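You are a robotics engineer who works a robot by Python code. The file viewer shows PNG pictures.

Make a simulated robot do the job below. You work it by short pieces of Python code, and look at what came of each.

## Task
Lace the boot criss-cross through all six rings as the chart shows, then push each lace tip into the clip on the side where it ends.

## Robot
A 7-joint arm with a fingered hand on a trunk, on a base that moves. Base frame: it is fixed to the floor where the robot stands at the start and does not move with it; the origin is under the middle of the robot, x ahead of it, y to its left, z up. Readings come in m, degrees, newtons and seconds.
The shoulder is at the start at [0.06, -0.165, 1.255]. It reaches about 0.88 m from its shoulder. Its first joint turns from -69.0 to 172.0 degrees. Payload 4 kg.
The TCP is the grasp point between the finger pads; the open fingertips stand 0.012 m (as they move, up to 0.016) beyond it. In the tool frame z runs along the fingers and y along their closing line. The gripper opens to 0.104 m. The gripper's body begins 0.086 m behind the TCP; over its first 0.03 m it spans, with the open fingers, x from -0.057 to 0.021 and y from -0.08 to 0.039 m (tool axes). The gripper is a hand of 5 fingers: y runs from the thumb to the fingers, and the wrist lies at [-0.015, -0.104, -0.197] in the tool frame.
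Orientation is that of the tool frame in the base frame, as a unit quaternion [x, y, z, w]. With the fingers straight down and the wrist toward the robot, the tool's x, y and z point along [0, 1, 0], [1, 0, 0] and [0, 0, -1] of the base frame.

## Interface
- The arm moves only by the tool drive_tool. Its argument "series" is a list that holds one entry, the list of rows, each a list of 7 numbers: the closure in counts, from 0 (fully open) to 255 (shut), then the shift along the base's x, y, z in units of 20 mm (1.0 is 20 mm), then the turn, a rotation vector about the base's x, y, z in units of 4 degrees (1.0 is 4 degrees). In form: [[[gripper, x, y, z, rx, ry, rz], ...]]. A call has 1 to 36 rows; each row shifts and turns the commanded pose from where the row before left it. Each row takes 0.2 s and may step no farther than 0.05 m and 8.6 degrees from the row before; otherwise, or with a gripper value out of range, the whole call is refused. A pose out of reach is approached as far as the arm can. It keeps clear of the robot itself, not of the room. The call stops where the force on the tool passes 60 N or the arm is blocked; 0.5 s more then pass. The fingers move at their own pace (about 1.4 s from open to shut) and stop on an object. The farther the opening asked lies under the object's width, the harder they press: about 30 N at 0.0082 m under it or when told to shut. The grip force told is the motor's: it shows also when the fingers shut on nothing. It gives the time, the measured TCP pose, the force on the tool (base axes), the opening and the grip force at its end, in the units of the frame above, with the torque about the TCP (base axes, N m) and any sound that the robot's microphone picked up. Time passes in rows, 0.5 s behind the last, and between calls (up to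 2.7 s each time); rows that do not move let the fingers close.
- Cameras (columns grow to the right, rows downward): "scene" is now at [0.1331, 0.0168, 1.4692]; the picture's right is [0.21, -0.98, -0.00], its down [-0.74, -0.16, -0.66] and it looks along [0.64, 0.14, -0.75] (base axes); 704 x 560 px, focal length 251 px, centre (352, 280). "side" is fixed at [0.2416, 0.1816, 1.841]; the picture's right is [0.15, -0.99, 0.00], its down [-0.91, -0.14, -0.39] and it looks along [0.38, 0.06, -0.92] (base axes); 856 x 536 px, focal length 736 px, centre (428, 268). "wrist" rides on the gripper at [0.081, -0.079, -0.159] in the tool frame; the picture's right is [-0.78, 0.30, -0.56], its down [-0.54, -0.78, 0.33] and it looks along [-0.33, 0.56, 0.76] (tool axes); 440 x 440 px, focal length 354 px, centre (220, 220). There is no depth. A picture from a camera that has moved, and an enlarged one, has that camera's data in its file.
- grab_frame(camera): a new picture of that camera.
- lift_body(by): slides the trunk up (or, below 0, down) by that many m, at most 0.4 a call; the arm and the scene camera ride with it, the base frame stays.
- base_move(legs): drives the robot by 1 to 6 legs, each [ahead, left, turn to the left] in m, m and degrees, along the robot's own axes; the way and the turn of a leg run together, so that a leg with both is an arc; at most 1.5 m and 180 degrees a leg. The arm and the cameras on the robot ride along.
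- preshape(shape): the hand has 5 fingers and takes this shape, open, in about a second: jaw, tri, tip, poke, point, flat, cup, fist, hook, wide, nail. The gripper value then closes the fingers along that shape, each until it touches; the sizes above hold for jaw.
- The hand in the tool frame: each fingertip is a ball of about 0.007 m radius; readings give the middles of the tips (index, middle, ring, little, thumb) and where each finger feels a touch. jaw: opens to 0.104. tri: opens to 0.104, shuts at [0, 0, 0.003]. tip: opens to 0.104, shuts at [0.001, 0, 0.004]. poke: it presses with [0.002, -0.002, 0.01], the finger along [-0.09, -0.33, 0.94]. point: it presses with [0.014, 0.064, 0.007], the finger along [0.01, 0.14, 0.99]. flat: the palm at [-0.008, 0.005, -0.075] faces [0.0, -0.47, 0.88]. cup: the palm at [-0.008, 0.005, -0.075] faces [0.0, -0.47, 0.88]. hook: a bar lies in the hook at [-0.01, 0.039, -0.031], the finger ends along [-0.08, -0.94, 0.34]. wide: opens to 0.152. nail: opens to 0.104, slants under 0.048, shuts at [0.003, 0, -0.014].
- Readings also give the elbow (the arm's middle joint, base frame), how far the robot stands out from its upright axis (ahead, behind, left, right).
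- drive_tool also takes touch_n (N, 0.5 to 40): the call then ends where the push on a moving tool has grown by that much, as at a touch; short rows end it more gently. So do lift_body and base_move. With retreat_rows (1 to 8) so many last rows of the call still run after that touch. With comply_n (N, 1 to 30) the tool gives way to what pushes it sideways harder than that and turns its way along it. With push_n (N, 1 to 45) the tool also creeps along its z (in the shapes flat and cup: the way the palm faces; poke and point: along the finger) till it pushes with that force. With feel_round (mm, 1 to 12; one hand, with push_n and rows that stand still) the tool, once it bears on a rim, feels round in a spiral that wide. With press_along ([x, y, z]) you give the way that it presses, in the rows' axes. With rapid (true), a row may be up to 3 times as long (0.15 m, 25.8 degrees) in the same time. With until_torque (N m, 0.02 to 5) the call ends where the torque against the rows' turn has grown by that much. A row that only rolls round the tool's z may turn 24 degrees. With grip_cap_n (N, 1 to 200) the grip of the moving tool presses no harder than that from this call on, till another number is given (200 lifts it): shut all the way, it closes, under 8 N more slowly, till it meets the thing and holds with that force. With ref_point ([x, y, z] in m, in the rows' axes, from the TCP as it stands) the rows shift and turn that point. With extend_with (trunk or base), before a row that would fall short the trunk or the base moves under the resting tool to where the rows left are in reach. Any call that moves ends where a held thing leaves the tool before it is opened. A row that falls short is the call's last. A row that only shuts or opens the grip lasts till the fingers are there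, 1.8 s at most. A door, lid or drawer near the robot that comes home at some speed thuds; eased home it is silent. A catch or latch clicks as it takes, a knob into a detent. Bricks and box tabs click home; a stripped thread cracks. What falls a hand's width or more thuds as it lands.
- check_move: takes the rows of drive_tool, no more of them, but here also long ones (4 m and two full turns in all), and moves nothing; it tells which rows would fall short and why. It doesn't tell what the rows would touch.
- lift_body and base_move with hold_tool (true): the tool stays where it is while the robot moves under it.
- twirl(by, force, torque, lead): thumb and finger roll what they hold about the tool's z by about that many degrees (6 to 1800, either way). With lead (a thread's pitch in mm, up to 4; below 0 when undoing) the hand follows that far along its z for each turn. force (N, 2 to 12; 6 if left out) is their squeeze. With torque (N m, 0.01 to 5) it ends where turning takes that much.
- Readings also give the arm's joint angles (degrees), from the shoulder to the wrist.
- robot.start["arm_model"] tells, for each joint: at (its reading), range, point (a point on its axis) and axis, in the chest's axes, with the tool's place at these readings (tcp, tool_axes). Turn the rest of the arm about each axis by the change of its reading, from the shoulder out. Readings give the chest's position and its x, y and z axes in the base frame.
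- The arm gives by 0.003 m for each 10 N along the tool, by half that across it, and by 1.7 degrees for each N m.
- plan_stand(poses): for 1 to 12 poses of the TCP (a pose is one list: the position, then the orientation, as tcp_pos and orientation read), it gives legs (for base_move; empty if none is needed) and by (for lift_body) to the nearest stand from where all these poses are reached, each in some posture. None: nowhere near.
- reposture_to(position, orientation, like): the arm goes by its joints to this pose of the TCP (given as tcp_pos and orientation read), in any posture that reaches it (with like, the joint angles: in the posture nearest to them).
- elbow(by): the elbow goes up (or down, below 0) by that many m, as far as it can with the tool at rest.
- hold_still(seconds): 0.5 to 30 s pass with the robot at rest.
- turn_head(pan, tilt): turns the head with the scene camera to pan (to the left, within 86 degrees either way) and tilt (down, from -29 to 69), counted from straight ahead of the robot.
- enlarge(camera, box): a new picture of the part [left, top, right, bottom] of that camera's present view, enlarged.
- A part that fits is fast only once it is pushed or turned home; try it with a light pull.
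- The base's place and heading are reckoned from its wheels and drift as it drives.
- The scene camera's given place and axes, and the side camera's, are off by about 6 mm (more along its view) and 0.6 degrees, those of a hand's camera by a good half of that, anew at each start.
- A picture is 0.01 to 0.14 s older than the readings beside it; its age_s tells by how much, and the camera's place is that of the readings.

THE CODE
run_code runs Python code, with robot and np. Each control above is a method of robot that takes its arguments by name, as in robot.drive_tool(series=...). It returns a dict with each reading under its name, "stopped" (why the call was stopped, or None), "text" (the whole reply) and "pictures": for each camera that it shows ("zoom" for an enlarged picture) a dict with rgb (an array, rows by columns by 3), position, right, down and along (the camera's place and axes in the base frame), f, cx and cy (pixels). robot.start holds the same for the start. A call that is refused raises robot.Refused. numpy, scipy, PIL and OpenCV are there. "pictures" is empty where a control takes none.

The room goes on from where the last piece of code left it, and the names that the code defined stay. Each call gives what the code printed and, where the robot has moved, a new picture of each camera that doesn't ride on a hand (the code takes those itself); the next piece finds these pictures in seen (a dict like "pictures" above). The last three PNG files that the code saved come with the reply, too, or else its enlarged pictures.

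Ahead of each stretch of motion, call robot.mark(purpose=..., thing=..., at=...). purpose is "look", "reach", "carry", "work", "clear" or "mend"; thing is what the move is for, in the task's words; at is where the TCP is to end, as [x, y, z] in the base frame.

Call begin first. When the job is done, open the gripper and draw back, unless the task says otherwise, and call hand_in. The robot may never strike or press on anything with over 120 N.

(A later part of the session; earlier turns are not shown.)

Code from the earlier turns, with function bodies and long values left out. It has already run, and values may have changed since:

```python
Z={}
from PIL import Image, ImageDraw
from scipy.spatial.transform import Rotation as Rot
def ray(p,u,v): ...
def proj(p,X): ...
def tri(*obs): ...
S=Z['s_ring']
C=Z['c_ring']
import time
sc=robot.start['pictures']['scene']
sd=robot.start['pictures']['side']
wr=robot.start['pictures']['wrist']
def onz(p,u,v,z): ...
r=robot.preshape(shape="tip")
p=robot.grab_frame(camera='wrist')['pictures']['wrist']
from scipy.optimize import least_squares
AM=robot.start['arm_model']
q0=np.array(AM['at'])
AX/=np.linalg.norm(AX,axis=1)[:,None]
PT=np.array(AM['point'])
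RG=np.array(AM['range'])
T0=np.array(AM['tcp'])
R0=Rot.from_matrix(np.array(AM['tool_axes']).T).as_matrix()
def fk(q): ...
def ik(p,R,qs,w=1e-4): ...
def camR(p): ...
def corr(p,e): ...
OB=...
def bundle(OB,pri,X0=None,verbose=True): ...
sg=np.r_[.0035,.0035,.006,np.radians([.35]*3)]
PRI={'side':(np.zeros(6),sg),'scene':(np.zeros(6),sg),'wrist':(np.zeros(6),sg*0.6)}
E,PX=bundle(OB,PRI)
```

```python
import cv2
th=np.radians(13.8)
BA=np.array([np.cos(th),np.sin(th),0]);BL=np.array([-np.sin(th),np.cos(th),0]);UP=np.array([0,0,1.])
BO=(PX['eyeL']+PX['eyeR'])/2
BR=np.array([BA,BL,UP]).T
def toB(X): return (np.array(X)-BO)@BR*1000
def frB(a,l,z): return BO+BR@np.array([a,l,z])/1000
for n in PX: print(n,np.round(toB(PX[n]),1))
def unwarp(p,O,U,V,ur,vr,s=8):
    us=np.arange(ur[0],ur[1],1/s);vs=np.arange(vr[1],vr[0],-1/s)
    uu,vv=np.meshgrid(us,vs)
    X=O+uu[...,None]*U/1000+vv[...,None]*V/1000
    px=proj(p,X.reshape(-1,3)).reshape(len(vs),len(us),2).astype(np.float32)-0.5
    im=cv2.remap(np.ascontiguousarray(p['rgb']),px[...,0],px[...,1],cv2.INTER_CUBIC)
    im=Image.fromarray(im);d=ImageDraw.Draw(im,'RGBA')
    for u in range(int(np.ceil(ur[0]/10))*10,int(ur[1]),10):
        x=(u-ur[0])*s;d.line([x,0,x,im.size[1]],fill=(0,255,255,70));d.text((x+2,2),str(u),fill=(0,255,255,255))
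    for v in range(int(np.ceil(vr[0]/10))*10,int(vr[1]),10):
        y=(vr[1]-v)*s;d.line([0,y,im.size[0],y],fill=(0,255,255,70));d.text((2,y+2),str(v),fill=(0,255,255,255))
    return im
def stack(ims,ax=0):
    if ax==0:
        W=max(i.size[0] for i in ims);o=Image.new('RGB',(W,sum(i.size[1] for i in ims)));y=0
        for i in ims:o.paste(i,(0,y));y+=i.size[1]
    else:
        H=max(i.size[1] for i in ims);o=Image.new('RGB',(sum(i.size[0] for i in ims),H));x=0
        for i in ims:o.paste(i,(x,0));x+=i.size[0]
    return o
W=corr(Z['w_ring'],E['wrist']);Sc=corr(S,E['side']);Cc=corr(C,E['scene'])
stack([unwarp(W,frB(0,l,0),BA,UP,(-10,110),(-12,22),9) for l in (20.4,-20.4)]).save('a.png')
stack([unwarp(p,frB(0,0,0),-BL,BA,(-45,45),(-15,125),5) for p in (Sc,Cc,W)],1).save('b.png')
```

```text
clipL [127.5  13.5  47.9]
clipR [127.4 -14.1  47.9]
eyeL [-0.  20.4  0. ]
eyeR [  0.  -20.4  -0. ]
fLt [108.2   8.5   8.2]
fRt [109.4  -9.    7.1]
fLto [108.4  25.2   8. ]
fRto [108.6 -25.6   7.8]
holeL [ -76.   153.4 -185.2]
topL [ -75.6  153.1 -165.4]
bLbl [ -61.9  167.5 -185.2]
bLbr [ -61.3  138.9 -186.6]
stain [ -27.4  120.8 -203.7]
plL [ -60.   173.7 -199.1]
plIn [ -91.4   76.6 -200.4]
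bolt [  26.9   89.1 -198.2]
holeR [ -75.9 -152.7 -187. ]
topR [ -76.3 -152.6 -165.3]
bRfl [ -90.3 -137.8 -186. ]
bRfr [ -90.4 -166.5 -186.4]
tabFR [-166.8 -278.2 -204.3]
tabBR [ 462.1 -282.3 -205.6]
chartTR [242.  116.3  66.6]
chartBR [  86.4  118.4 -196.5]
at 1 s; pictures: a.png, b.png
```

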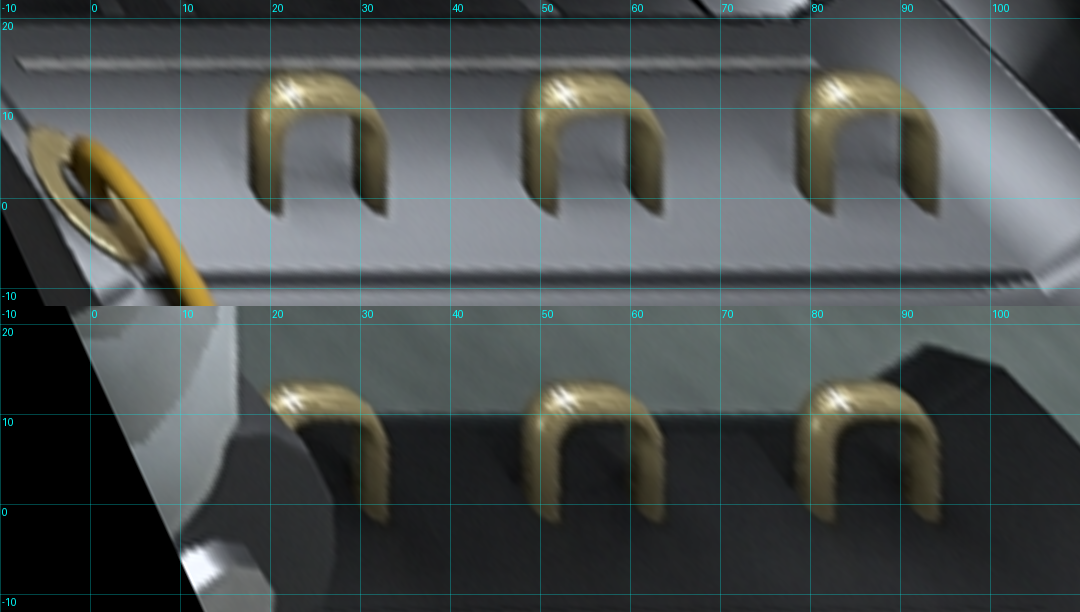

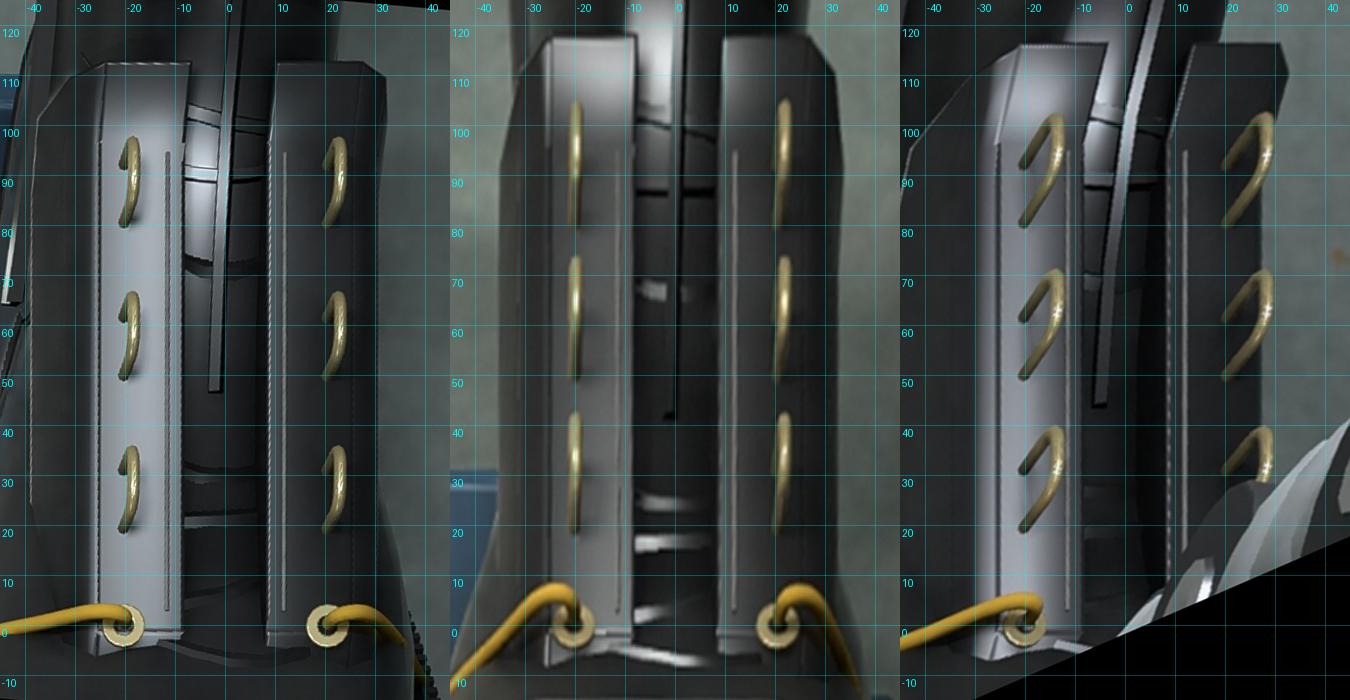

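```python
Z['w_hand2']=robot.enlarge(camera="wrist",box=[200,140,360,300])['pictures']['zoom'];Z['w_hand2']['cam']='wrist'
Image.fromarray(Z['w_hand2']['rgb']).resize((880,880),Image.LANCZOS).save('w.png')
Z['s_all']=robot.enlarge(camera="side",box=[250,170,730,470])['pictures']['zoom'];Z['s_all']['cam']='side'
Z['c_all']=robot.enlarge(camera="scene",box=[240,200,460,375])['pictures']['zoom'];Z['c_all']['cam']='scene'
stack([unwarp(corr(Z[k],E[Z[k]['cam']]),frB(0,0,-203),-BL,BA,(-330,290),(-180,150),1.8) for k in ('s_all','c_all')]).save('a.png')
r0=robot.start
print(toB(r0['chest position']),toB(r0['elbow']),toB(corr(sd,E['side'])['position']))
```

```text
[-619.3882   50.1097  284.9606] [-323.3517 -136.9031  484.1606] [-347.5417  168.8558  873.6753]
at 1 s; pictures: w.png, a.png
```

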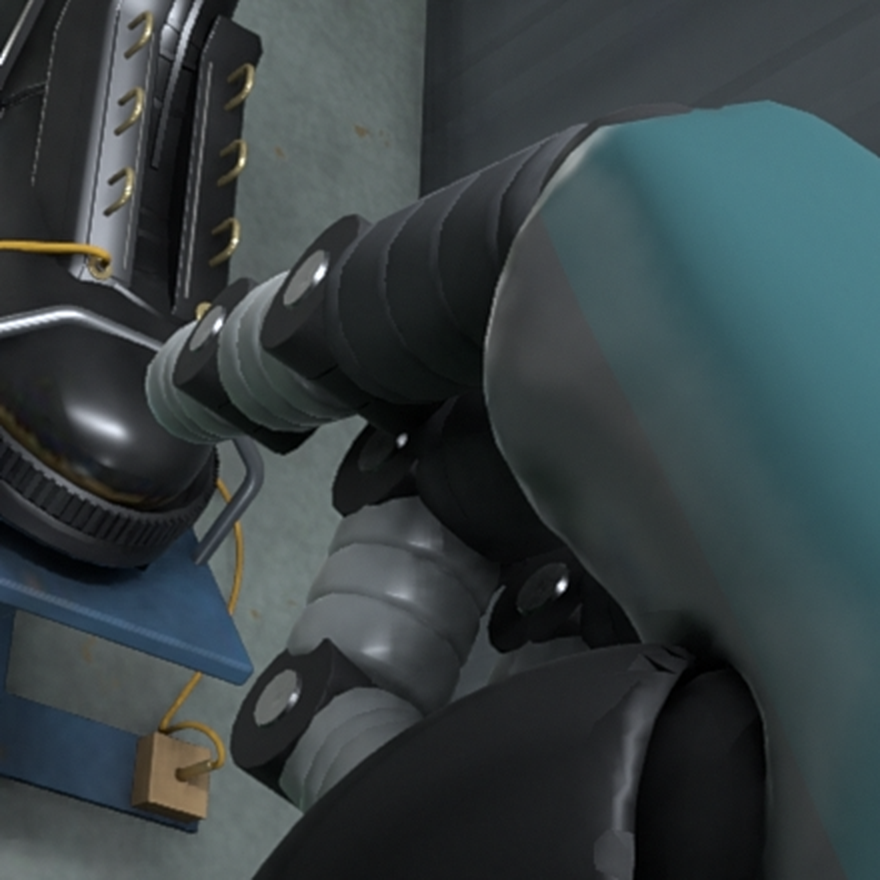

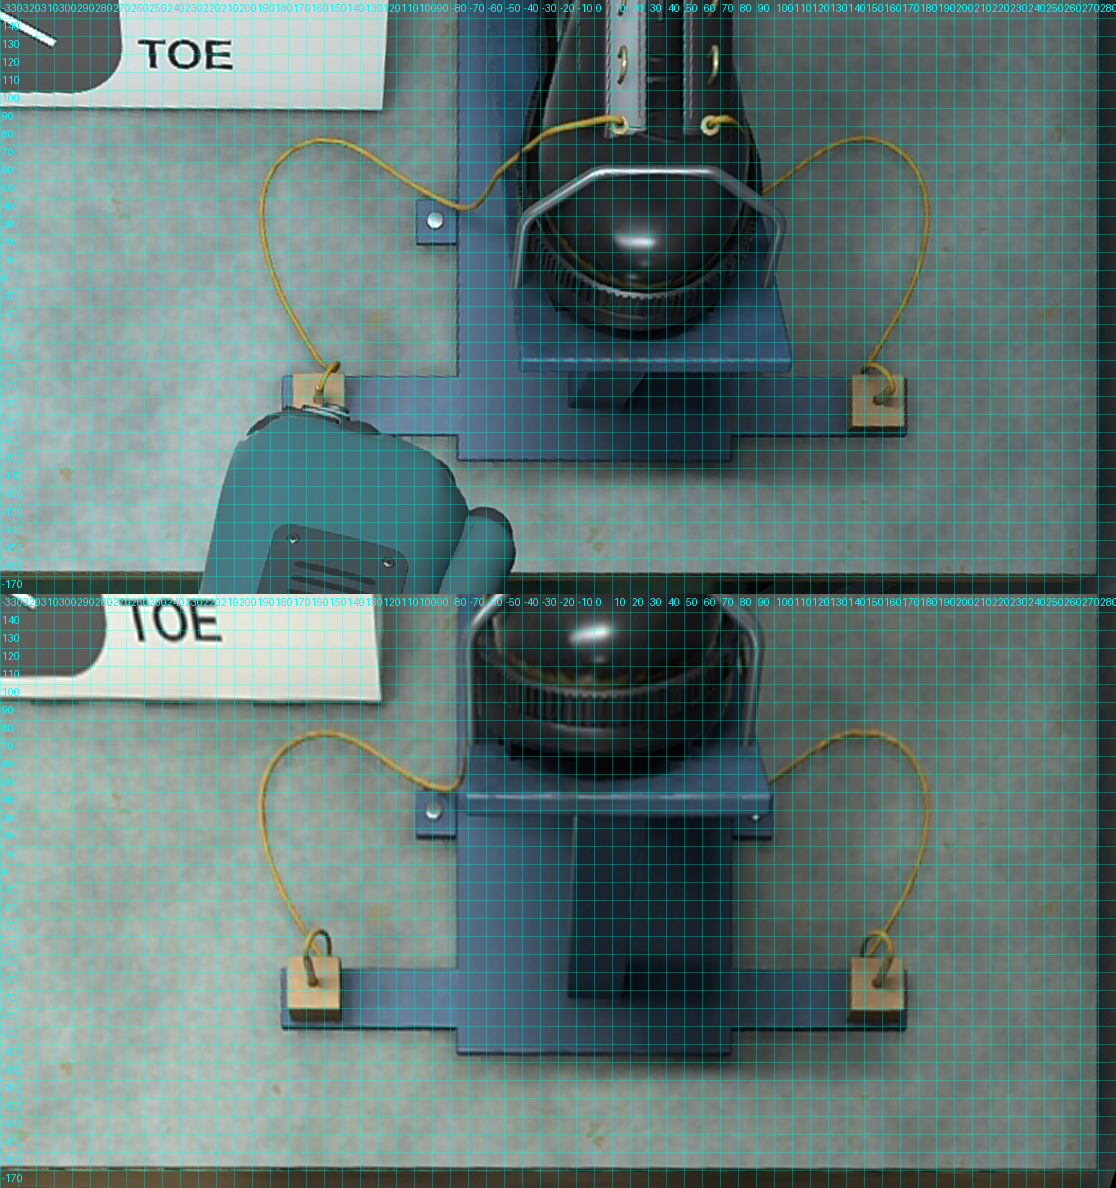

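```python
rs=robot.grab_frame(camera='scene')
tp=np.array([0.3238,0.2042,1.2446]);tR=Rot.from_quat([0.707,0.707,0.0,-0.001]).as_matrix()
def toolplane(p,u,v,x,tp,tR):
    o,d=ray(p,u,v);o=tR.T@(o-tp);d=tR.T@d
    return (o+d*(x-o[0])/d[0])*1000
Wc=corr(Z['w_hand2'],E['wrist'])
for n,u,v,x in [('iDIP',208,326,.009),('iPIP',305,277,.012),('mPIP',380,448,-.0),('mDIP',277,697,-.001),('rPIP',542,588,-.018)]:
    print(n,toolplane(Wc,u/2,v/2,x,tp,tR))
Wc=corr(wr,E['wrist'])
print('thumbIP',toolplane(Wc,362/2,765/2,.009,tp,tR))
Cc2=corr(Z['c_hand2'],E['scene'])
for n,u,v,x in [('lPIP',480,241,-.053),('lDIP',440,292,-.048),('tIP',254,434,-.009),('tnail',238,514,0)]:
    print(n,toolplane(Cc2,u,v,x,tp,tR))
def T(*o): 
    X,e=tri(*[(corr(Z[k],E[Z[k]['cam']]),u,v) for k,u,v in o]);return np.round(toB(X),1),e
Z['c_boot']=robot.enlarge(camera="scene",box=[290,195,430,345])['pictures']['zoom'];Z['c_boot']['cam']='scene'
Z['s_boot']=robot.enlarge(camera="side",box=[380,90,660,400])['pictures']['zoom'];Z['s_boot']['cam']='side'
print('standFL',T(('s_tab',248,366),('c_boot',269,386),('w_boot',101,329)))
print('standFR',T(('s_tab',626,335),('c_boot',451,384),('w_boot',230,366)))
print('barfootL',T(('s_tab',231,268),('c_boot',273,360),('w_boot',101,287)))
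print('bartopL',T(('s_tab',326,108),('c_boot',311,280)))
print('lasttop',T(('s_clip',348,12),('w_clip',218,76)))
print('tab',T(('s_clip',405,226),('c_ring',339,79),('w_clip',259,198)))
print('clipFL',T(('s_clip',310,383),('c_ring',277,148)),T(('s_clip',301,427),('c_ring',277,185)))
print('chartTL',T(('sd',99,112),('sc',158,198)))
print(robot.check_move(series=[[[0,5,0,-5,0,0,0]]]))
```

```text
iDIP [  9.      50.593  -10.2529]
iPIP [ 12.      43.2623 -33.031 ]
mPIP [  0.      29.527  -35.2923]
mDIP [ -1.       4.5954 -28.7458]
rPIP [-18.      23.1936 -40.2414]
thumbIP [  9.     -54.3431 -20.0315]
lPIP [-53.      30.7348 -32.3417]
lDIP [-48.       7.0861 -28.5988]
tIP [ -9.     -50.2734 -13.3363]
tnail [  0.     -63.7424  12.6867]
standFL (array([-101. ,   62.9,  -23.3]), [0.0013, 0.0026, 0.0038])
standFR (array([-100. ,  -62.8,  -21.9]), [0.0006, 0.001, 0.0015])
barfootL (array([-58.1,  61.2, -45.1]), [0.0008, 0.0008, 0.0004])
bartopL (array([-21.3,  30.2,   1.2]), [0.0012, 0.0012])
lasttop (array([227.8,  -0.4,  24.9]), [0.0006, 0.0006])
tab (array([152.8,  -0.5,  52.9]), [0.0005, 0.0005, 0.0006])
clipFL (array([120.1,  24.4,  44. ]), [0.0004, 0.0004]) (array([119. ,  24.7,  26.8]), [0.0002, 0.0002])
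chartTL (array([183.9, 538.5, 120.3]), [0.0293, 0.0293])
{'stopped': None, 'text': 'every row is in reach\nfingertips at the last pose, as now bent (base frame): [[0.481, 0.204, 1.142], [0.419, 0.194, 1.187], [0.415, 0.178, 1.195], [0.414, 0.166, 1.201], [0.364, 0.203, 1.143]]', 'every row is in reach': '', 'fingertips at the last pose, as now bent (base frame)': [[0.481, 0.204, 1.142], [0.419, 0.194, 1.187], [0.415, 0.178, 1.195], [0.414, 0.166, 1.201], [0.364, 0.203, 1.143]], 'pictures': {}}
at 1 s; pictures: scene, side, 028_zoom.png, 029_zoom.png
```

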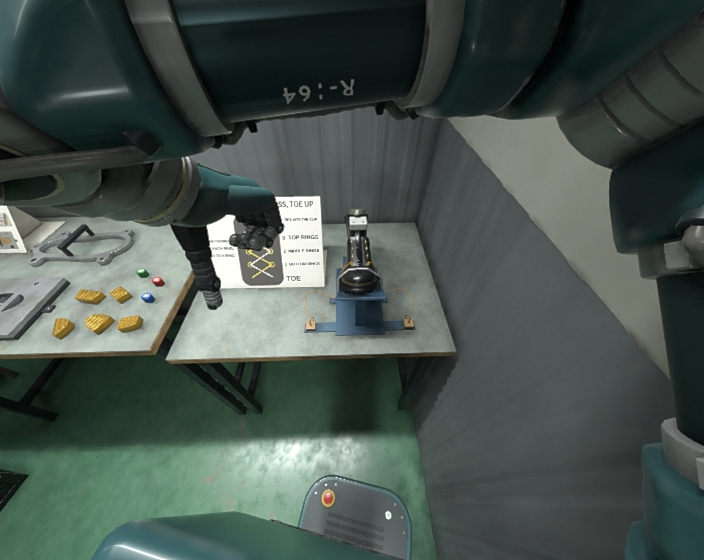

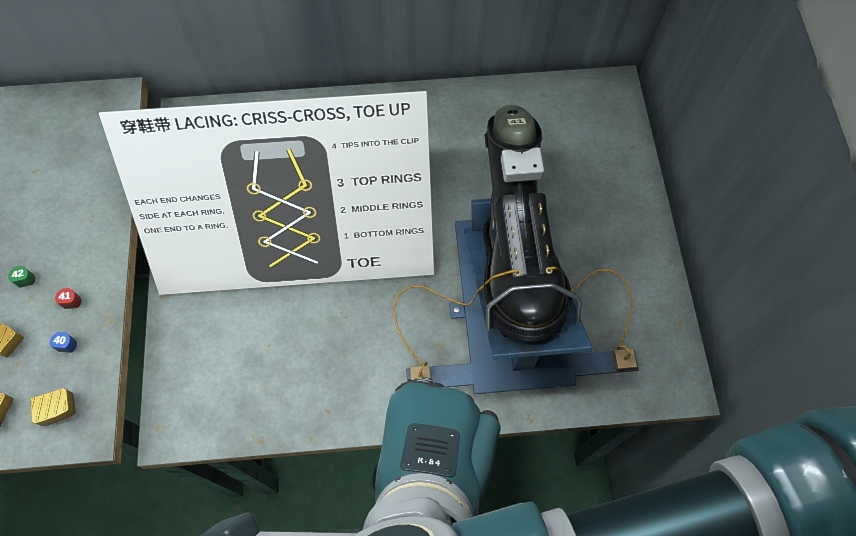

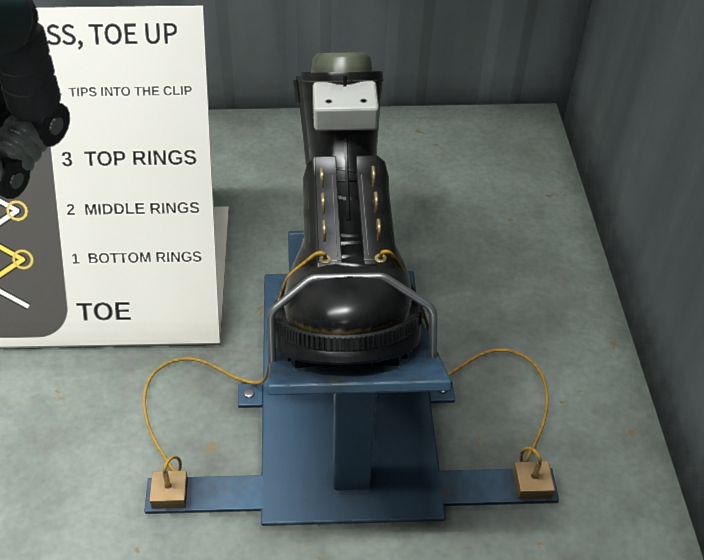

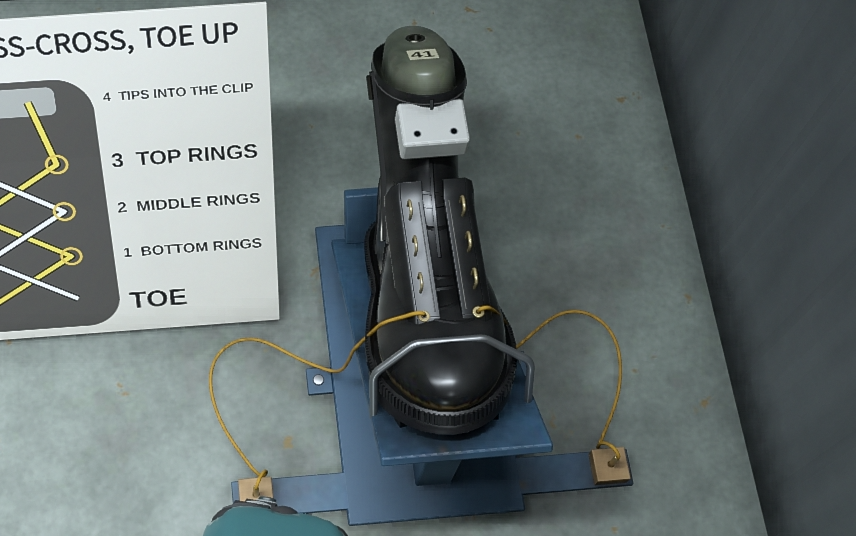

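```python
RDEF=np.array([[0,1,0],[1,0,0],[0,0,-1.]]).T
def RB(psi,lean=0,pitch=0):
    "tool orientation in boot axes"
    return Rot.from_euler('z',psi,degrees=True).as_matrix()@RDEF@Rot.from_euler('x',-pitch,degrees=True).as_matrix()@Rot.from_euler('y',-lean,degrees=True).as_matrix()
def seg(a,b,n):
    a=np.array(a,float);b=np.array(b,float);return [a+(b-a)*t for t in np.linspace(0,1,n)]
HS=np.array(seg([1,17,-8,8.5],[3,29,-29,10],4)+seg([3,29,-29,10],[10,15,-70,12],5)+seg([0,-20,-18,10],[0,-32,-48,11],4)+seg([0,-32,-48,11],[0,-40,-90,18],4)
 +seg([-9,30,-35,10],[-9,5,-29,9],3)+seg([-27,26,-38,10],[-26,2,-34,9],3)+seg([-47,28,-36,10],[-42,7,-33,9],3)+seg([-48,28,-36,10],[-45,5,-75,13],4)
 +[[-2,-5,-85,25],[-32,-5,-85,25],[-5,-30,-105,28],[-28,-30,-105,28],[-15,-55,-130,42],[-15,-71,-153,45],[-15,-104,-197,52],[81,-79,-159,25],[88,-92,-177,25],[45,-80,-160,20]])
def sdbox(P,c,h,R=None):
    d=P-np.array(c,float)
    if R is not None:d=d@R
    q=np.abs(d)-np.array(h,float)
    return np.linalg.norm(np.maximum(q,0),axis=1)+np.minimum(q.max(1),0)
Ry=lambda d:Rot.from_euler('y',d,degrees=True).as_matrix()
ENV={'table':([148,600,-220],[315,885,16],None),'wall':([0,-385,0],[3000,100,3000],None),
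 'plate':([35,0,-101],[156,63,5],Ry(29)),'boot':([45,0,-45],[65,40,44.5],None),'toe':([-35,0,-25],[45,55,25],None),'shaft':([185,0,-25],[55,42,80],None),
 'clip':([136,0,37.5],[17,25,10.5],None),'ringsL':([56,20.4,6],[37,1.2,7],None),'ringsR':([56,-20.4,6],[37,1.2,7],None),
 'chart':([166,330,-65],[3,213,154],Ry(30.6)),'blkL':([-76,153,-195],[15,15,9],None),'blkR':([-76,-153,-195],[15,15,9],None),'post':([-60,0,-120],[16,16,80],None)}
def clear(Sp,skip=()):
    o={k:(sdbox(Sp[:,:3],*v)-Sp[:,3]).min() for k,v in ENV.items() if k not in skip}
    k=min(o,key=o.get);return round(float(o[k]),1),k
def handS(p,R): return np.c_[HS[:,:3]@R.T+p,HS[:,3]]
def armS(pts):
    return np.array(seg(np.r_[pts[1],70],np.r_[pts[3],65],6)+seg(np.r_[pts[3],65],np.r_[pts[5],52],7))
KP={'pickL':([-76,153,-165],RB(-65,-50)),'insR':([22,-10,11],RB(15,40)),'recR':([28,-33,8],RB(10,0)),
'up':([40,-80,470],RB(20,0,45)),
'parkRR':([130,-160,-188],RB(150,0,28)),'pickRR':([110,-150,-193],RB(-30,-10)),
'parkRR2':([130,-200,-188],RB(110,0,28)),'pickRR2':([110,-200,-193],RB(-70,0)),
'pickR':([-76,-153,-165],RB(-115,70)),'insL':([22,10,11],RB(-15,-20)),
'parkLF':([-110,240,-188],RB(120,0,20)),'pickLF':([-100,250,-193],RB(-60,0)),
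'parkLR':([10,260,-188],RB(120,0,20)),'pickLR':([20,270,-193],RB(-60,0)),
'parkRF':([-10,-170,-188],RB(135,0,28)),'pickRF':([-20,-180,-193],RB(-45,0)),
'ins3':([83,10,11],RB(-15,0,18)),'clipL':([127,14,75],RB(-70,-40)),}
for k,(p,R) in KP.items(): print(k,clear(handS(np.array(p,float),R)))
def sols(p,R,stand,n=14,seed=0):
    a,l,z,h=stand;Rh=Rot.from_euler('z',h,degrees=True).as_matrix();c=np.array([a,l,z],float)
    pc=Rh.T@(np.array(p)-c)/1000;Rc=Rh.T@R;out=[];rg=np.random.default_rng(seed)
    for i in range(n):
        q,e=ik(pc,Rc,RG[:,0]+(RG[:,1]-RG[:,0])*rg.uniform(.15,.85,7),w=1e-3)
        if e<1.5e-3:
            pts=fk(q)[2]@Rh.T*1000+c
            out.append((q,np.minimum(q-RG[:,0],RG[:,1]-q).min(),clear(armS(pts)),pts[3]))
    return out
t=time.time()
stand=(-460,190,285,0)
for k,(p,R) in KP.items():
    s=sols(p,R,stand,8);s.sort(key=lambda x:-min(x[1],x[2][0]/2))
    print(k,len(s),*[(np.round(x[0]).astype(int).tolist(),round(x[1]),x[2],np.round(x[3]).tolist()) for x in s[:2]])
print(time.time()-t)
```

```text
pickL (15.4, 'table')
insR (5.7, 'ringsL')
recR (-0.5, 'ringsR')
up (66.1, 'wall')
parkRR (-58.4, 'wall')
pickRR (-9.4, 'boot')
parkRR2 (-135.1, 'wall')
pickRR2 (10.5, 'table')
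pickR (-8.2, 'table')
insL (7.9, 'ringsL')
parkLF (-3.2, 'plate')
pickLF (10.5, 'table')
parkLR (8.8, 'toe')
pickLR (10.5, 'table')
parkRF (-88.4, 'wall')
pickRF (-27.3, 'toe')
ins3 (-0.6, 'ringsL')
clipL (18.3, 'shaft')
pickL 2 ([27, 31, -96, 114, 149, 103, -8], 12, (86.1, 'wall'), [-266.0, -134.0, 17.0]) ([-37, -22, -13, 114, -67, -29, 113], 1, (131.2, 'table'), [-577.0, 157.0, 24.0])
insR 6 ([95, 48, -120, 129, 27, -90, 64], 15, (4.1, 'wall'), [-162.0, -216.0, 297.0]) ([95, 48, -120, 129, -153, 90, -116], 11, (3.8, 'wall'), [-163.0, -216.0, 296.0])
recR 8 ([-42, 146, 3, 123, 13, -20, 127], 1, (54.9, 'wall'), [-200.0, -165.0, 482.0]) ([123, -21, 146, 123, -51, -53, -126], 1, (153.6, 'toe'), [-125.0, 136.0, 448.0])
up 8 ([21, 137, -7, 112, 8, 13, 128], 10, (10.6, 'wall'), [-473.0, -209.0, 521.0]) ([154, -22, 111, 112, -66, -92, -100], 1, (66.0, 'wall'), [-256.0, 135.0, 572.0])
parkRR 0
pickRR 7 ([83, -11, 134, 84, -28, -40, -90], 12, (7.7, 'toe'), [-70.0, 74.0, 228.0]) ([89, -3, 146, 84, -26, -35, -105], 1, (16.4, 'toe'), [-63.0, 33.0, 262.0])
parkRR2 0
pickRR2 7 ([49, 48, -74, 72, -150, 75, -73], 14, (6.8, 'wall'), [-214.0, -213.0, 131.0]) ([68, 48, -106, 72, -136, 67, -62], 28, (6.7, 'wall'), [-179.0, -213.0, 189.0])
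pickR 0
insL 6 ([12, 45, -13, 128, -145, 81, -122], 16, (8.7, 'wall'), [-333.0, -211.0, 50.0]) ([-47, 133, 15, 128, 21, -34, 141], 14, (-1.7, 'wall'), [-218.0, -222.0, 429.0])
parkLF 3 ([84, 16, -146, 86, 16, 39, 37], 1, (-30.6, 'toe'), [-76.0, -55.0, 233.0]) ([32, 28, -62, 86, -80, 70, 92], 45, (-49.5, 'toe'), [-232.0, -121.0, 29.0])
pickLF 5 ([71, -5, -124, 94, -119, 97, -8], 18, (90.0, 'toe'), [-86.0, 69.0, 167.0]) ([56, 3, -108, 94, -138, 111, -20], 4, (31.7, 'toe'), [-122.0, 28.0, 92.0])
parkLR 2 ([78, 5, -146, 52, 16, 61, 46], 1, (5.4, 'boot'), [-73.0, 8.0, 201.0]) ([39, 8, -43, 52, -92, 87, 80], 28, (-56.1, 'toe'), [-177.0, -9.0, 32.0])
pickLR 6 ([71, -6, -118, 71, -121, 92, -30], 17, (94.4, 'toe'), [-88.0, 80.0, 168.0]) ([62, -3, -105, 71, -136, 100, -36], 15, (54.2, 'toe'), [-106.0, 61.0, 122.0])
parkRF 0
pickRF 6 ([82, -17, 136, 105, -10, -38, -98], 6, (-2.3, 'toe'), [-78.0, 111.0, 228.0]) ([79, -20, 132, 105, -13, -39, -91], 3, (-4.9, 'toe'), [-85.0, 126.0, 213.0])
ins3 6 ([13, -22, 12, 124, -20, -74, -10], 1, (73.4, 'toe'), [-312.0, 149.0, -19.0]) ([-60, 146, 27, 124, 24, -64, 135], 1, (62.8, 'wall'), [-145.0, -157.0, 412.0])
clipL 7 ([23, 5, -10, 118, -23, -97, 83], 18, (53.0, 'plate'), [-249.0, 2.0, -18.0]) ([23, -22, 7, 118, -38, -83, 59], 1, (80.9, 'plate'), [-261.0, 150.0, 2.0])
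18.836981773376465
at 1 s; pictures: none, as the robot has not moved
```

```python
p00,Rt0,pts00,_=fk(np.zeros(7));SH=pts00[1].copy()
tilt0=Rot.from_euler('y',-0.002).as_matrix()
WT=Rt0.T@(pts00[5]-p00)   # wrist in tool
EV=np.array([0.020,0,-0.340]);FV=np.array([-0.020,0,-0.320])
q4s=np.linspace(0,150,601);W4=EV+Rot.from_euler('y',-q4s[:,None],degrees=True).apply(FV);D4=np.linalg.norm(W4,axis=1)
i0=D4.argmax()
def aik(pc,Rc,sw=np.arange(-180,180,6.)):
    w=pc+Rc@WT-SH;d=np.linalg.norm(w)
    if d>D4.max()-1e-3 or d<D4[-1]: return np.zeros((0,7)),np.zeros((0,3)),None
    q4=np.interp(-d,-D4[i0:],q4s[i0:]);R4=Rot.from_euler('y',-q4,degrees=True)
    w0=EV+R4.apply(FV);n=w/d;n0=w0/d
    def fr(n,v):
        v=v-n*(v@n);v/=np.linalg.norm(v);return np.array([n,v,np.cross(n,v)]).T
    Ra=fr(n,np.array([0,0,-1.]))@fr(n0,EV).T
    Rs=Rot.from_rotvec(np.radians(sw)[:,None]*n)*Rot.from_matrix(Ra)
    e=-Rs.as_euler('YXZ',degrees=True);wrap=lambda x:(x+180)%360-180
    e2=wrap(np.c_[e[:,0]+180,180-e[:,1],e[:,2]+180])
    h=-((Rs*R4).inv()*Rot.from_matrix(Rc@Rt0.T)).as_euler('ZYZ',degrees=True)
    h2=wrap(np.c_[h[:,0]+180,-h[:,1],h[:,2]+180])
    El=Rs.apply(EV)+SH
    Q=np.concatenate([np.c_[a,np.full(len(sw),q4),b] for a in (e,e2) for b in (h,h2)]);El=np.tile(El,(4,1))
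    return Q,El,w+SH
def marg(Q): return np.minimum(Q-RG[:,0],RG[:,1]-Q).min(-1)
def options(p,R,stand,mm=0):
    a,l,z,h=stand;Rh=Rot.from_euler('z',h,degrees=True).as_matrix();c=np.array([a,l,z],float)
    Q,El,w=aik(Rh.T@(np.array(p)-c)/1000,Rh.T@R)
    if len(Q)==0: return Q,El,np.zeros(0),np.zeros(0)
    m=marg(Q);k=m>mm;Q,El,m=Q[k],El[k]@Rh.T*1000+c,m[k]
    if len(Q)==0: return Q,El,m,m
    w=Rh@w*1000+c;s=Rh@SH*1000+c
    ts=np.linspace(0,1,6)[:,None,None]
    P=np.concatenate([s+(El-s)*ts,El+(w-El)*ts]);rr=np.r_[np.full(6,65),np.linspace(65,50,6)]
    D=np.min([sdbox(P.reshape(-1,3),*v) for v in ENV.values()],0).reshape(12,-1)-rr[:,None]
    return Q,El,m,D.min(0)
print(aik(*fk(q0)[:2])[0][np.abs(aik(*fk(q0)[:2])[0]-q0).sum(1).argmin()],q0)
KP.update({'parkRR':([130,-160,-186],RB(150,0,-28)),'pickRR':([110,-165,-193],RB(-30,-15)),'parkRR2':([130,-190,-186],RB(110,0,-28)),
'parkLF':([-110,240,-188],RB(120,0,-25)),'parkLR':([10,260,-188],RB(120,0,-25)),'parkRF':([-10,-170,-186],RB(135,0,-28)),'pickRF':([-100,-215,-193],RB(-45,0)),
'parkRRn':([130,-170,-186],RB(-70,0,-10)),'pickRRn':([110,-150,-193],RB(110,0,0))})
def report(stand,KP=KP):
    for k,(p,R) in KP.items():
        Q,El,m,D=options(p,R,stand)
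        if len(Q)==0: print(k,'none');continue
        sc_=np.minimum(m,D/2);s=k+' '+str(clear(handS(np.array(p,float),R)))
        for sg_ in (1,-1):
            ii=np.where((Q[:,5]*sg_>0)&(Q[:,1]<90))[0]
            if len(ii): i=ii[sc_[ii].argmax()];s+='\n      %s m%d c%d el%s'%(np.round(Q[i]).astype(int).tolist(),m[i],D[i],np.round(El[i]).astype(int).tolist())
        print(s)
report((-480,200,330,0))
```

```text
[124.2443  -5.9123 -78.4338 106.0927 -89.4484 102.0963 -68.1948] [125.09  -5.71 -79.14 106.08 -88.84 101.1  -68.26]
pickL (15.4, 'table')
      [-12, 17, -45, 105, 124, 67, -33] m39 c133 el[-479, -53, 6]
      [-19, 10, -36, 105, -60, -59, 141] m30 c133 el[-515, -14, 6]
insR (5.7, 'ringsL')
      [4, -11, -1, 122, 151, 76, 142] m12 c108 el[-377, 99, -2]
      [21, 37, -39, 122, -6, -93, 13] m21 c60 el[-306, -159, 76]
recR (-0.5, 'ringsR')
      [14, 43, -12, 116, -141, 78, -163] m9 c24 el[-343, -195, 92]
      [12, 34, -4, 116, 34, -84, 9] m28 c68 el[-343, -152, 57]
up (66.1, 'wall')
      [159, -14, 123, 114, 112, 82, 69] m8 c67 el[-293, 104, 638]
      [60, 38, 14, 114, 61, -94, 4] m20 c40 el[-184, -180, 217]
parkRR (8.6, 'table')
      [68, 24, -126, 19, -49, 66, 19] m17 c52 el[-132, -87, 200]
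      [61, 25, -81, 19, 89, -72, -158] m13 c53 el[-145, -92, 179]
pickRR (10.5, 'table')
      [21, 44, -33, 69, -149, 37, -126] m15 c28 el[-315, -191, 99]
      [16, 35, -15, 69, 28, -42, 39] m57 c56 el[-326, -154, 64]
parkRR2 none
pickRR2 (10.5, 'table')
      [76, 34, -137, 57, -116, 49, -56] m9 c17 el[-145, -144, 248]
      [76, 34, -137, 57, 64, -49, 124] m9 c17 el[-145, -144, 248]
pickR none
insL (7.9, 'ringsL')
      [8, 37, -9, 121, -149, 77, -131] m14 c51 el[-365, -169, 64]
      [8, 37, -9, 121, 31, -77, 49] m22 c51 el[-365, -169, 64]
parkLF (7.6, 'table')
      [63, 17, -109, 92, -111, 56, 142] m30 c60 el[-131, -48, 174]
      [67, 16, -115, 92, 72, -52, -37] m32 c67 el[-120, -40, 193]
pickLF (10.5, 'table')
      [65, -2, -123, 86, -127, 95, -14] m20 c100 el[-120, 66, 176]
      [3, -10, -45, 86, -41, -103, 99] m12 c158 el[-391, 105, -2]
parkLR (7.6, 'table')
      [61, 8, -97, 63, -101, 62, 117] m30 c64 el[-127, 8, 163]
      [61, 8, -97, 63, 79, -62, -63] m30 c64 el[-127, 8, 163]
pickLR (10.5, 'table')
      [55, -4, -101, 60, -144, 94, -42] m19 c79 el[-146, 78, 135]
      [53, -4, -96, 60, 31, -96, 135] m19 c73 el[-155, 76, 123]
parkRF (8.6, 'table')
      [18, 37, -16, 74, -134, 92, 48] m22 c57 el[-318, -163, 73]
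      [18, 37, -16, 74, 46, -92, -132] m22 c57 el[-318, -163, 73]
pickRF (0.5, 'plate')
      [-19, 29, 9, 102, 2, -60, 52] m41 c74 el[-502, -133, 45]
ins3 (-0.6, 'ringsL')
      [105, 42, -142, 116, -162, 66, -54] m1 c38 el[-165, -181, 384]
      [21, 38, -32, 116, 0, -77, 56] m27 c55 el[-309, -164, 78]
clipL (18.3, 'shaft')
      [102, 43, -126, 112, -146, 78, -9] m18 c34 el[-166, -185, 371]
      [20, 3, -8, 112, -23, -88, 84] m26 c85 el[-286, 18, 18]
parkRRn (14.4, 'table')
      [75, 33, -130, 50, -102, 48, -73] m16 c25 el[-142, -138, 243]
      [75, 33, -130, 50, 78, -48, 107] m16 c25 el[-142, -138, 243]
pickRRn none
at 1 s; pictures: none, as the robot has not moved
```

```python
def best(p,R,stand):
    Q,El,m,D=options(p,R,stand)
    if len(Q)==0: return -50,None,None
    k=(Q[:,5]<0)&(Q[:,1]<100)
    if not k.any(): return -40,None,None
    s=np.where(k,np.minimum(m,D/2),-99);i=s.argmax();return s[i],Q[i],El[i]
for st in [(-480,200,330,0),(-480,200,200,0),(-520,150,250,0),(-480,250,250,-20)]:
  print(st)
  for psi in (-135,-120,-105,-95):
    for lean in (55,70):
        R=RB(psi,lean);p=np.array([-76,-153,-165.])
        s,q,el=best(p,R,st);print(psi,lean,clear(handS(p,R)),round(s),None if q is None else (np.round(q).astype(int).tolist(),np.round(el).astype(int).tolist()))
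```

```text
(-480, 200, 330, 0)
-135 55 (16.4, 'blkR') -50 None
-135 70 (-8.2, 'table') -50 None
-120 55 (16.5, 'blkR') -50 None
-120 70 (-8.2, 'table') -50 None
-105 55 (0.1, 'boot') -2 ([60, 23, -114, 27, 87, -108, 93], [-150, -82, 163])
-105 70 (-8.2, 'table') -50 None
-95 55 (-29.3, 'boot') -14 ([69, 21, -142, 39, 105, -98, 94], [-128, -76, 199])
-95 70 (-26.8, 'boot') -50 None
(-480, 200, 200, 0)
-135 55 (16.4, 'blkR') 6 ([82, 4, 132, 47, -154, -105, 77], [-90, -6, 137])
-135 70 (-8.2, 'table') -50 None
-120 55 (16.5, 'blkR') 4 ([86, 35, -140, 53, 119, -111, 108], [-138, -149, 164])
-120 70 (-8.2, 'table') -50 None
-105 55 (0.1, 'boot') 1 ([89, 33, -142, 62, 110, -107, 104], [-131, -140, 178])
-105 70 (-8.2, 'table') -28 ([73, -5, 120, 42, -162, -104, 54], [-101, 49, 89])
-95 55 (-29.3, 'boot') -14 ([91, 32, -143, 68, 104, -105, 103], [-128, -135, 188])
-95 70 (-26.8, 'boot') -15 ([82, 25, -145, 51, 107, -114, 86], [-114, -96, 142])
(-520, 150, 250, 0)
-135 55 (16.4, 'blkR') -50 None
-135 70 (-8.2, 'table') -50 None
-120 55 (16.5, 'blkR') 1 ([73, 19, -141, 26, 124, -114, 100], [-156, -114, 140])
-120 70 (-8.2, 'table') -50 None
-105 55 (0.1, 'boot') 1 ([78, 19, -144, 39, 117, -108, 98], [-147, -111, 165])
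-105 70 (-8.2, 'table') -50 None
-95 55 (-29.3, 'boot') -14 ([81, 18, -145, 47, 111, -104, 97], [-143, -109, 181])
-95 70 (-26.8, 'boot') -50 None
(-480, 250, 250, -20)
-135 55 (16.4, 'blkR') -50 None
-135 70 (-8.2, 'table') -50 None
-120 55 (16.5, 'blkR') -50 None
-120 70 (-8.2, 'table') -50 None
-105 55 (0.1, 'boot') -50 None
-105 70 (-8.2, 'table') -50 None
-95 55 (-29.3, 'boot') -17 ([68, 6, -111, 26, 66, -113, 79], [-195, -48, 116])
-95 70 (-26.8, 'boot') -50 None
at 1 s; pictures: none, as the robot has not moved
```

```python
for st in [(-480,200,330,0),(-480,200,230,0),(-520,150,250,0)]:
  print(st)
  for psi in (35,50,65,75):
    for lean in (55,70):
        R=RB(psi,lean);p=np.array([-76,-153,-165.])
        s,q,el=best(p,R,st);print(psi,lean,clear(handS(p,R)),round(s),None if q is None else (np.round(q).astype(int).tolist(),np.round(el).astype(int).tolist()))
KP['pickR']=([-76,-153,-165],RB(55,62))
keys=['pickL','insR','recR','up','parkRR','pickRR','pickR','insL','parkLF','pickLF','parkLR','pickLR','parkRF','pickRF','ins3','clipL']
res=[]
for a in (-540,-500,-460):
  for l in (130,170,210,250):
    for z in (200,260,320,380):
      for h in (-14,0):
        s=[best(*KP[k],(a,l,z,h))[0] for k in keys]
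        res.append((np.sum(np.minimum(s,25)),min(s),(a,l,z,h),np.round(s).astype(int).tolist()))
res.sort(key=lambda x:-x[0]-5*x[1])
print(keys)
for x in res[:10]:print(x)
```

```text
(-480, 200, 330, 0)
35 55 (16.3, 'blkR') 37 ([-29, 18, 7, 107, -11, -20, -32], [-560, -74, 38])
35 70 (14.3, 'blkR') 38 ([-28, 31, -11, 100, -75, -31, 32], [-543, -135, 61])
50 55 (16.4, 'blkR') 37 ([-29, 15, 18, 104, 59, -23, -110], [-563, -58, 34])
50 70 (14.5, 'blkR') 34 ([-32, 33, -4, 98, -109, -15, 64], [-556, -150, 78])
65 55 (16.5, 'blkR') 26 ([-32, 32, 11, 99, 97, -22, -138], [-556, -149, 76])
65 70 (14.6, 'blkR') 10 ([-32, 44, -7, 93, -154, -19, 113], [-536, -200, 112])
75 55 (16.5, 'blkR') 10 ([-31, 42, 6, 94, 120, -26, -157], [-536, -193, 104])
75 70 (14.6, 'blkR') 12 ([-31, 37, 5, 88, 150, -30, 160], [-546, -169, 87])
(-480, 200, 230, 0)
35 55 (16.3, 'blkR') 20 ([-34, 36, 5, 124, -13, -37, -14], [-558, -168, -7])
35 70 (14.3, 'blkR') 24 ([-34, 35, -3, 120, -49, -35, 6], [-564, -157, -13])
50 55 (16.4, 'blkR') 22 ([-39, 37, 13, 122, 22, -23, -50], [-575, -172, 7])
50 70 (14.5, 'blkR') 26 ([-39, 27, 12, 118, -3, -8, -44], [-595, -125, -16])
65 55 (16.5, 'blkR') 26 ([-36, 31, 23, 116, 75, -33, -110], [-576, -148, -13])
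65 70 (14.6, 'blkR') 25 ([-31, 12, 30, 112, 89, -38, -147], [-578, -48, -61])
75 55 (16.5, 'blkR') 10 ([5, -9, 64, 111, 55, -100, -145], [-381, 71, -106])
75 70 (14.6, 'blkR') 14 ([-33, 23, 27, 108, 105, -41, -157], [-578, -106, -38])
(-520, 150, 250, 0)
35 55 (16.3, 'blkR') 24 ([-23, 24, -1, 120, -15, -40, -26], [-564, -151, -45])
35 70 (14.3, 'blkR') 29 ([-24, 24, -8, 115, -49, -34, -5], [-572, -148, -44])
50 55 (16.4, 'blkR') 26 ([-26, 24, 7, 118, 20, -30, -61], [-580, -157, -36])
50 70 (14.5, 'blkR') 30 ([-29, 22, 3, 114, -12, -13, -43], [-597, -143, -36])
65 55 (16.5, 'blkR') 26 ([-25, 23, 16, 114, 60, -37, -105], [-578, -150, -40])
65 70 (14.6, 'blkR') 32 ([-30, 23, 12, 110, 83, -18, -137], [-599, -151, -31])
75 55 (16.5, 'blkR') 10 ([-25, 28, 17, 110, 77, -42, -120], [-569, -178, -29])
75 70 (14.6, 'blkR') 14 ([-29, 28, 13, 106, 102, -28, -155], [-590, -176, -21])
['pickL', 'insR', 'recR', 'up', 'parkRR', 'pickRR', 'pickR', 'insL', 'parkLF', 'pickLF', 'parkLR', 'pickLR', 'parkRF', 'pickRF', 'ins3', 'clipL']
(np.float64(359.79934541700675), np.float64(12.406650031915689), (-460, 250, 320, 0), [33, 17, 27, 22, 12, 29, 25, 21, 32, 15, 39, 23, 27, 37, 24, 27])
(np.float64(352.70622706542025), np.float64(12.804654895641875), (-460, 210, 320, 0), [33, 17, 24, 17, 22, 28, 28, 19, 31, 13, 33, 21, 22, 37, 23, 25])
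(np.float64(348.8647974152482), np.float64(11.171994865355783), (-460, 170, 380, 0), [23, 24, 27, 15, 16, 29, 22, 23, 33, 15, 24, 11, 26, 37, 30, 30])
(np.float64(350.13076333772676), np.float64(10.597533164929885), (-500, 210, 260, 0), [27, 20, 23, 21, 18, 28, 33, 23, 31, 11, 32, 21, 18, 34, 27, 21])
(np.float64(332.31341618604506), np.float64(10.822292293222104), (-460, 250, 260, 0), [21, 12, 24, 21, 21, 28, 34, 18, 29, 11, 35, 20, 20, 34, 20, 19])
(np.float64(331.7109345802491), np.float64(10.923447967190796), (-500, 170, 260, 0), [31, 20, 18, 15, 26, 27, 29, 21, 31, 11, 27, 16, 12, 31, 27, 19])
(np.float64(329.7848267412035), np.float64(10.206070463427022), (-460, 210, 260, -14), [28, 21, 22, 20, 19, 27, 32, 23, 28, 11, 20, 10, 15, 34, 27, 18])
(np.float64(334.08366984440954), np.float64(9.259775126416798), (-460, 170, 320, 0), [30, 18, 22, 13, 27, 27, 33, 17, 31, 9, 29, 16, 18, 35, 23, 23])
(np.float64(336.49523953030376), np.float64(8.44764159969418), (-500, 250, 200, 0), [15, 16, 21, 25, 17, 27, 28, 24, 28, 8, 33, 23, 17, 32, 25, 21])
(np.float64(326.66904586318856), np.float64(8.486526033677649), (-460, 250, 200, -14), [16, 18, 21, 23, 18, 27, 27, 23, 28, 8, 26, 15, 15, 31, 25, 20])
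at 1 s; pictures: none, as the robot has not moved
```

```python
tgt=frB(-472,203,0)[:2];cur=np.array([0.0015,0.0032]);h0=np.radians(0.3);dth=th-h0
d=tgt-cur;c_,s_=np.cos(h0+dth/2),np.sin(h0+dth/2)
leg=np.array([c_*d[0]+s_*d[1],-s_*d[0]+c_*d[1]])/np.sinc(dth/2/np.pi)
print(tgt,leg,np.degrees(dth))
robot.mark(purpose="reach",thing="left lace tip",at=[0.507,0.229,0.80])
r=robot.base_move(legs=[[float(leg[0]),float(leg[1]),float(np.degrees(dth))]]);print(r['text'])
```

```text
[0.1098 0.1829] [0.1298 0.1655] 13.5
time_s: 3.0
tcp_pos: [0.374, 0.4608, 1.2439]
orientation: [0.617, 0.787, -0.001, -0.002]
contact_force: [0.4, 0.7, -0.1]
moment: [-0.02, 0.01, 0.02]
width: 0.1039
grasp_force: 0.0
shape: tip
fingertips: [[0.0012, 0.0578, 0.0017], [-0.0093, -0.0044, -0.0469], [-0.0249, -0.0065, -0.0547], [-0.0367, -0.008, -0.0621], [0.0001, -0.0596, 0.0017]]
joint angles: [125.0, -5.7, -79.2, 106.0, -88.8, 101.1, -68.4]
elbow: [0.4594, 0.1567, 1.452]
trunk travel left (down, up): [-0.75, 0.16]
robot x, y, heading: [0.1019, 0.1802, 13.5]
stands out: [0.416, 0.24, 0.24, 0.24]
chest position: [0.1089, 0.1876, 1.256]
chest axes: [[0.9717, 0.2361, -0.0024], [-0.2361, 0.9717, -0.0002], [0.0023, 0.0007, 1.0]]
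head pan, tilt: [12.1, 48.8]
at 3 s; pictures: scene, side
```

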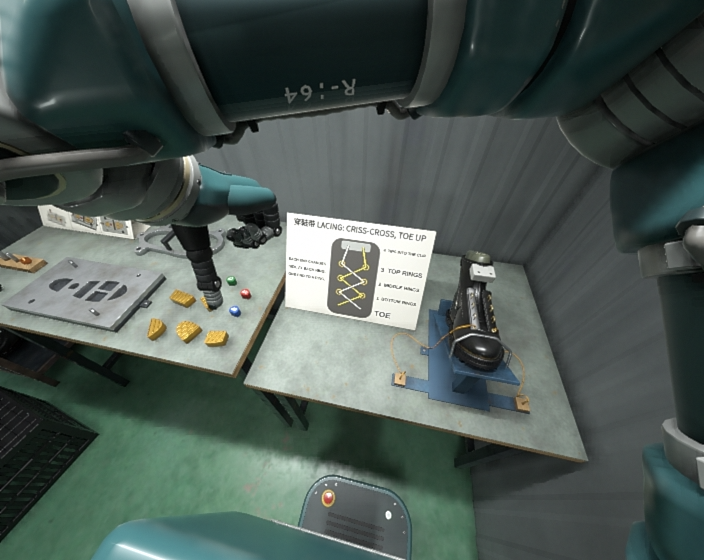

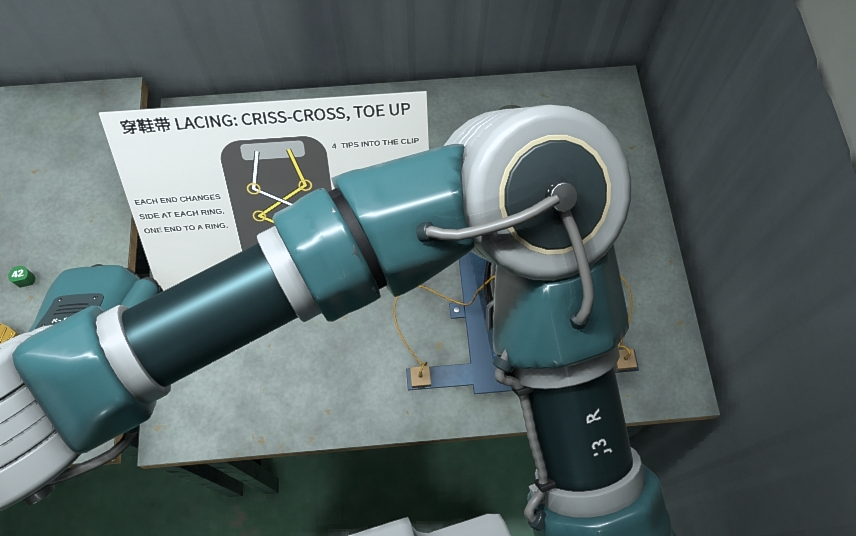

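```python
LAST=r
def zoom(cam,X,half,key=None):
    "enlarge about a point given in boot mm"
    global LAST
    p=robot.grab_frame(camera=cam)['pictures'][cam]
    H,W=p['rgb'].shape[:2]
    u,v=proj(corr(p,E[cam]),frB(*X))
    hw=half;hh=half*H/W
    u=np.clip(u,hw,W-hw);v=np.clip(v,hh,H-hh)
    z=robot.enlarge(camera=cam,box=[int(round(u-hw)),int(round(v-hh)),int(round(u+hw)),int(round(v+hh))])['pictures']['zoom'];z['cam']=cam
    if key: Z[key]=z
    return z
zoom('scene',(60,0,10),50,'c2_ring');zoom('scene',(-40,130,-190),58,'c2_L');zoom('scene',(-76,-130,-190),58,'c2_R')
def stand_now(r):
    c=toB(r['chest position']);ax=np.array(r['chest axes'])
    return (c[0],c[1],c[2],np.degrees(np.arctan2(ax[0]@BL,ax[0]@BA)))
ST=stand_now(r);print(ST)
def jpath(qa,qb,st,n=12):
    Rh=Rot.from_euler('z',st[3],degrees=True).as_matrix();c=np.array(st[:3])
    for t in np.linspace(0,1,n):
        p,R,pts,_=fk(qa+(qb-qa)*t);p=Rh@p*1000+c;pts=pts@Rh.T*1000+c
        print(np.round(p),np.round(pts[3]),clear(handS(p,Rh@R)),clear(armS(pts)))
pA=np.array([-90,170,0.]);RA=RB(-60,-40)
Q,El,m,D=options(pA,RA,ST)
k=np.where((Q[:,5]<0)&(Q[:,1]<100))[0]
for i in k: print(np.round(Q[i]),round(m[i]),round(D[i]),np.round(El[i]))
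```

```text
(np.float64(-471.7263459727933), np.float64(207.73746376892706), np.float64(286.76055691322443), np.float64(-0.14313801620222688))
[ 116.  -12. -147.  141.   50.  -85. -125.] 0 213 [-111.  126.  417.]
[ 113.   -8. -145.  141.   49.  -90. -129.] 2 213 [-99. 100. 402.]
[ 110.   -4. -143.  141.   47.  -94. -132.] 3 213 [-90.  75. 386.]
[ 106.    1. -140.  141.   45.  -98. -136.] 3 208 [-84.  50. 367.]
[ 103.    5. -138.  141.   43. -102. -141.] 3 202 [-80.  26. 347.]
[  99.    9. -135.  141.   40. -106. -145.] 3 192 [-78.   3. 325.]
[  95.   13. -132.  141.   37. -110. -150.] 3 183 [-80. -18. 302.]
[  90.   16. -128.  141.   34. -113. -155.] 2 173 [-84. -38. 277.]
[  10.   21.  -58.  141.  -34. -113.  116.] 2 154 [-349.  -66.  -29.]
[   5.   18.  -54.  141.  -38. -109.  111.] 3 171 [-374.  -49.  -39.]
[   1.   15.  -50.  141.  -41. -105.  106.] 3 181 [-399.  -30.  -46.]
[  -4.   11.  -47.  141.  -43. -102.  102.] 3 191 [-423.  -10.  -50.]
[ -8.   7. -44. 141. -46. -97.  98.] 3 200 [-446.   13.  -51.]
[-11.   3. -41. 141. -48. -93.  94.] 3 205 [-467.   36.  -50.]
[-15.  -1. -39. 141. -49. -89.  90.] 3 210 [-487.   60.  -46.]
[-18.  -5. -36. 141. -51. -85.  86.] 3 213 [-505.   86.  -39.]
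[-22. -10. -34. 141. -52. -80.  83.] 3 213 [-521.  111.  -29.]
[-25. -14. -33. 141. -52. -75.  79.] 3 213 [-535.  137.  -17.]
[-28. -19. -31. 141. -53. -71.  75.] 3 213 [-547.  163.   -3.]
at 3 s; pictures: 035_zoom.png, 037_zoom.png, 039_zoom.png
```

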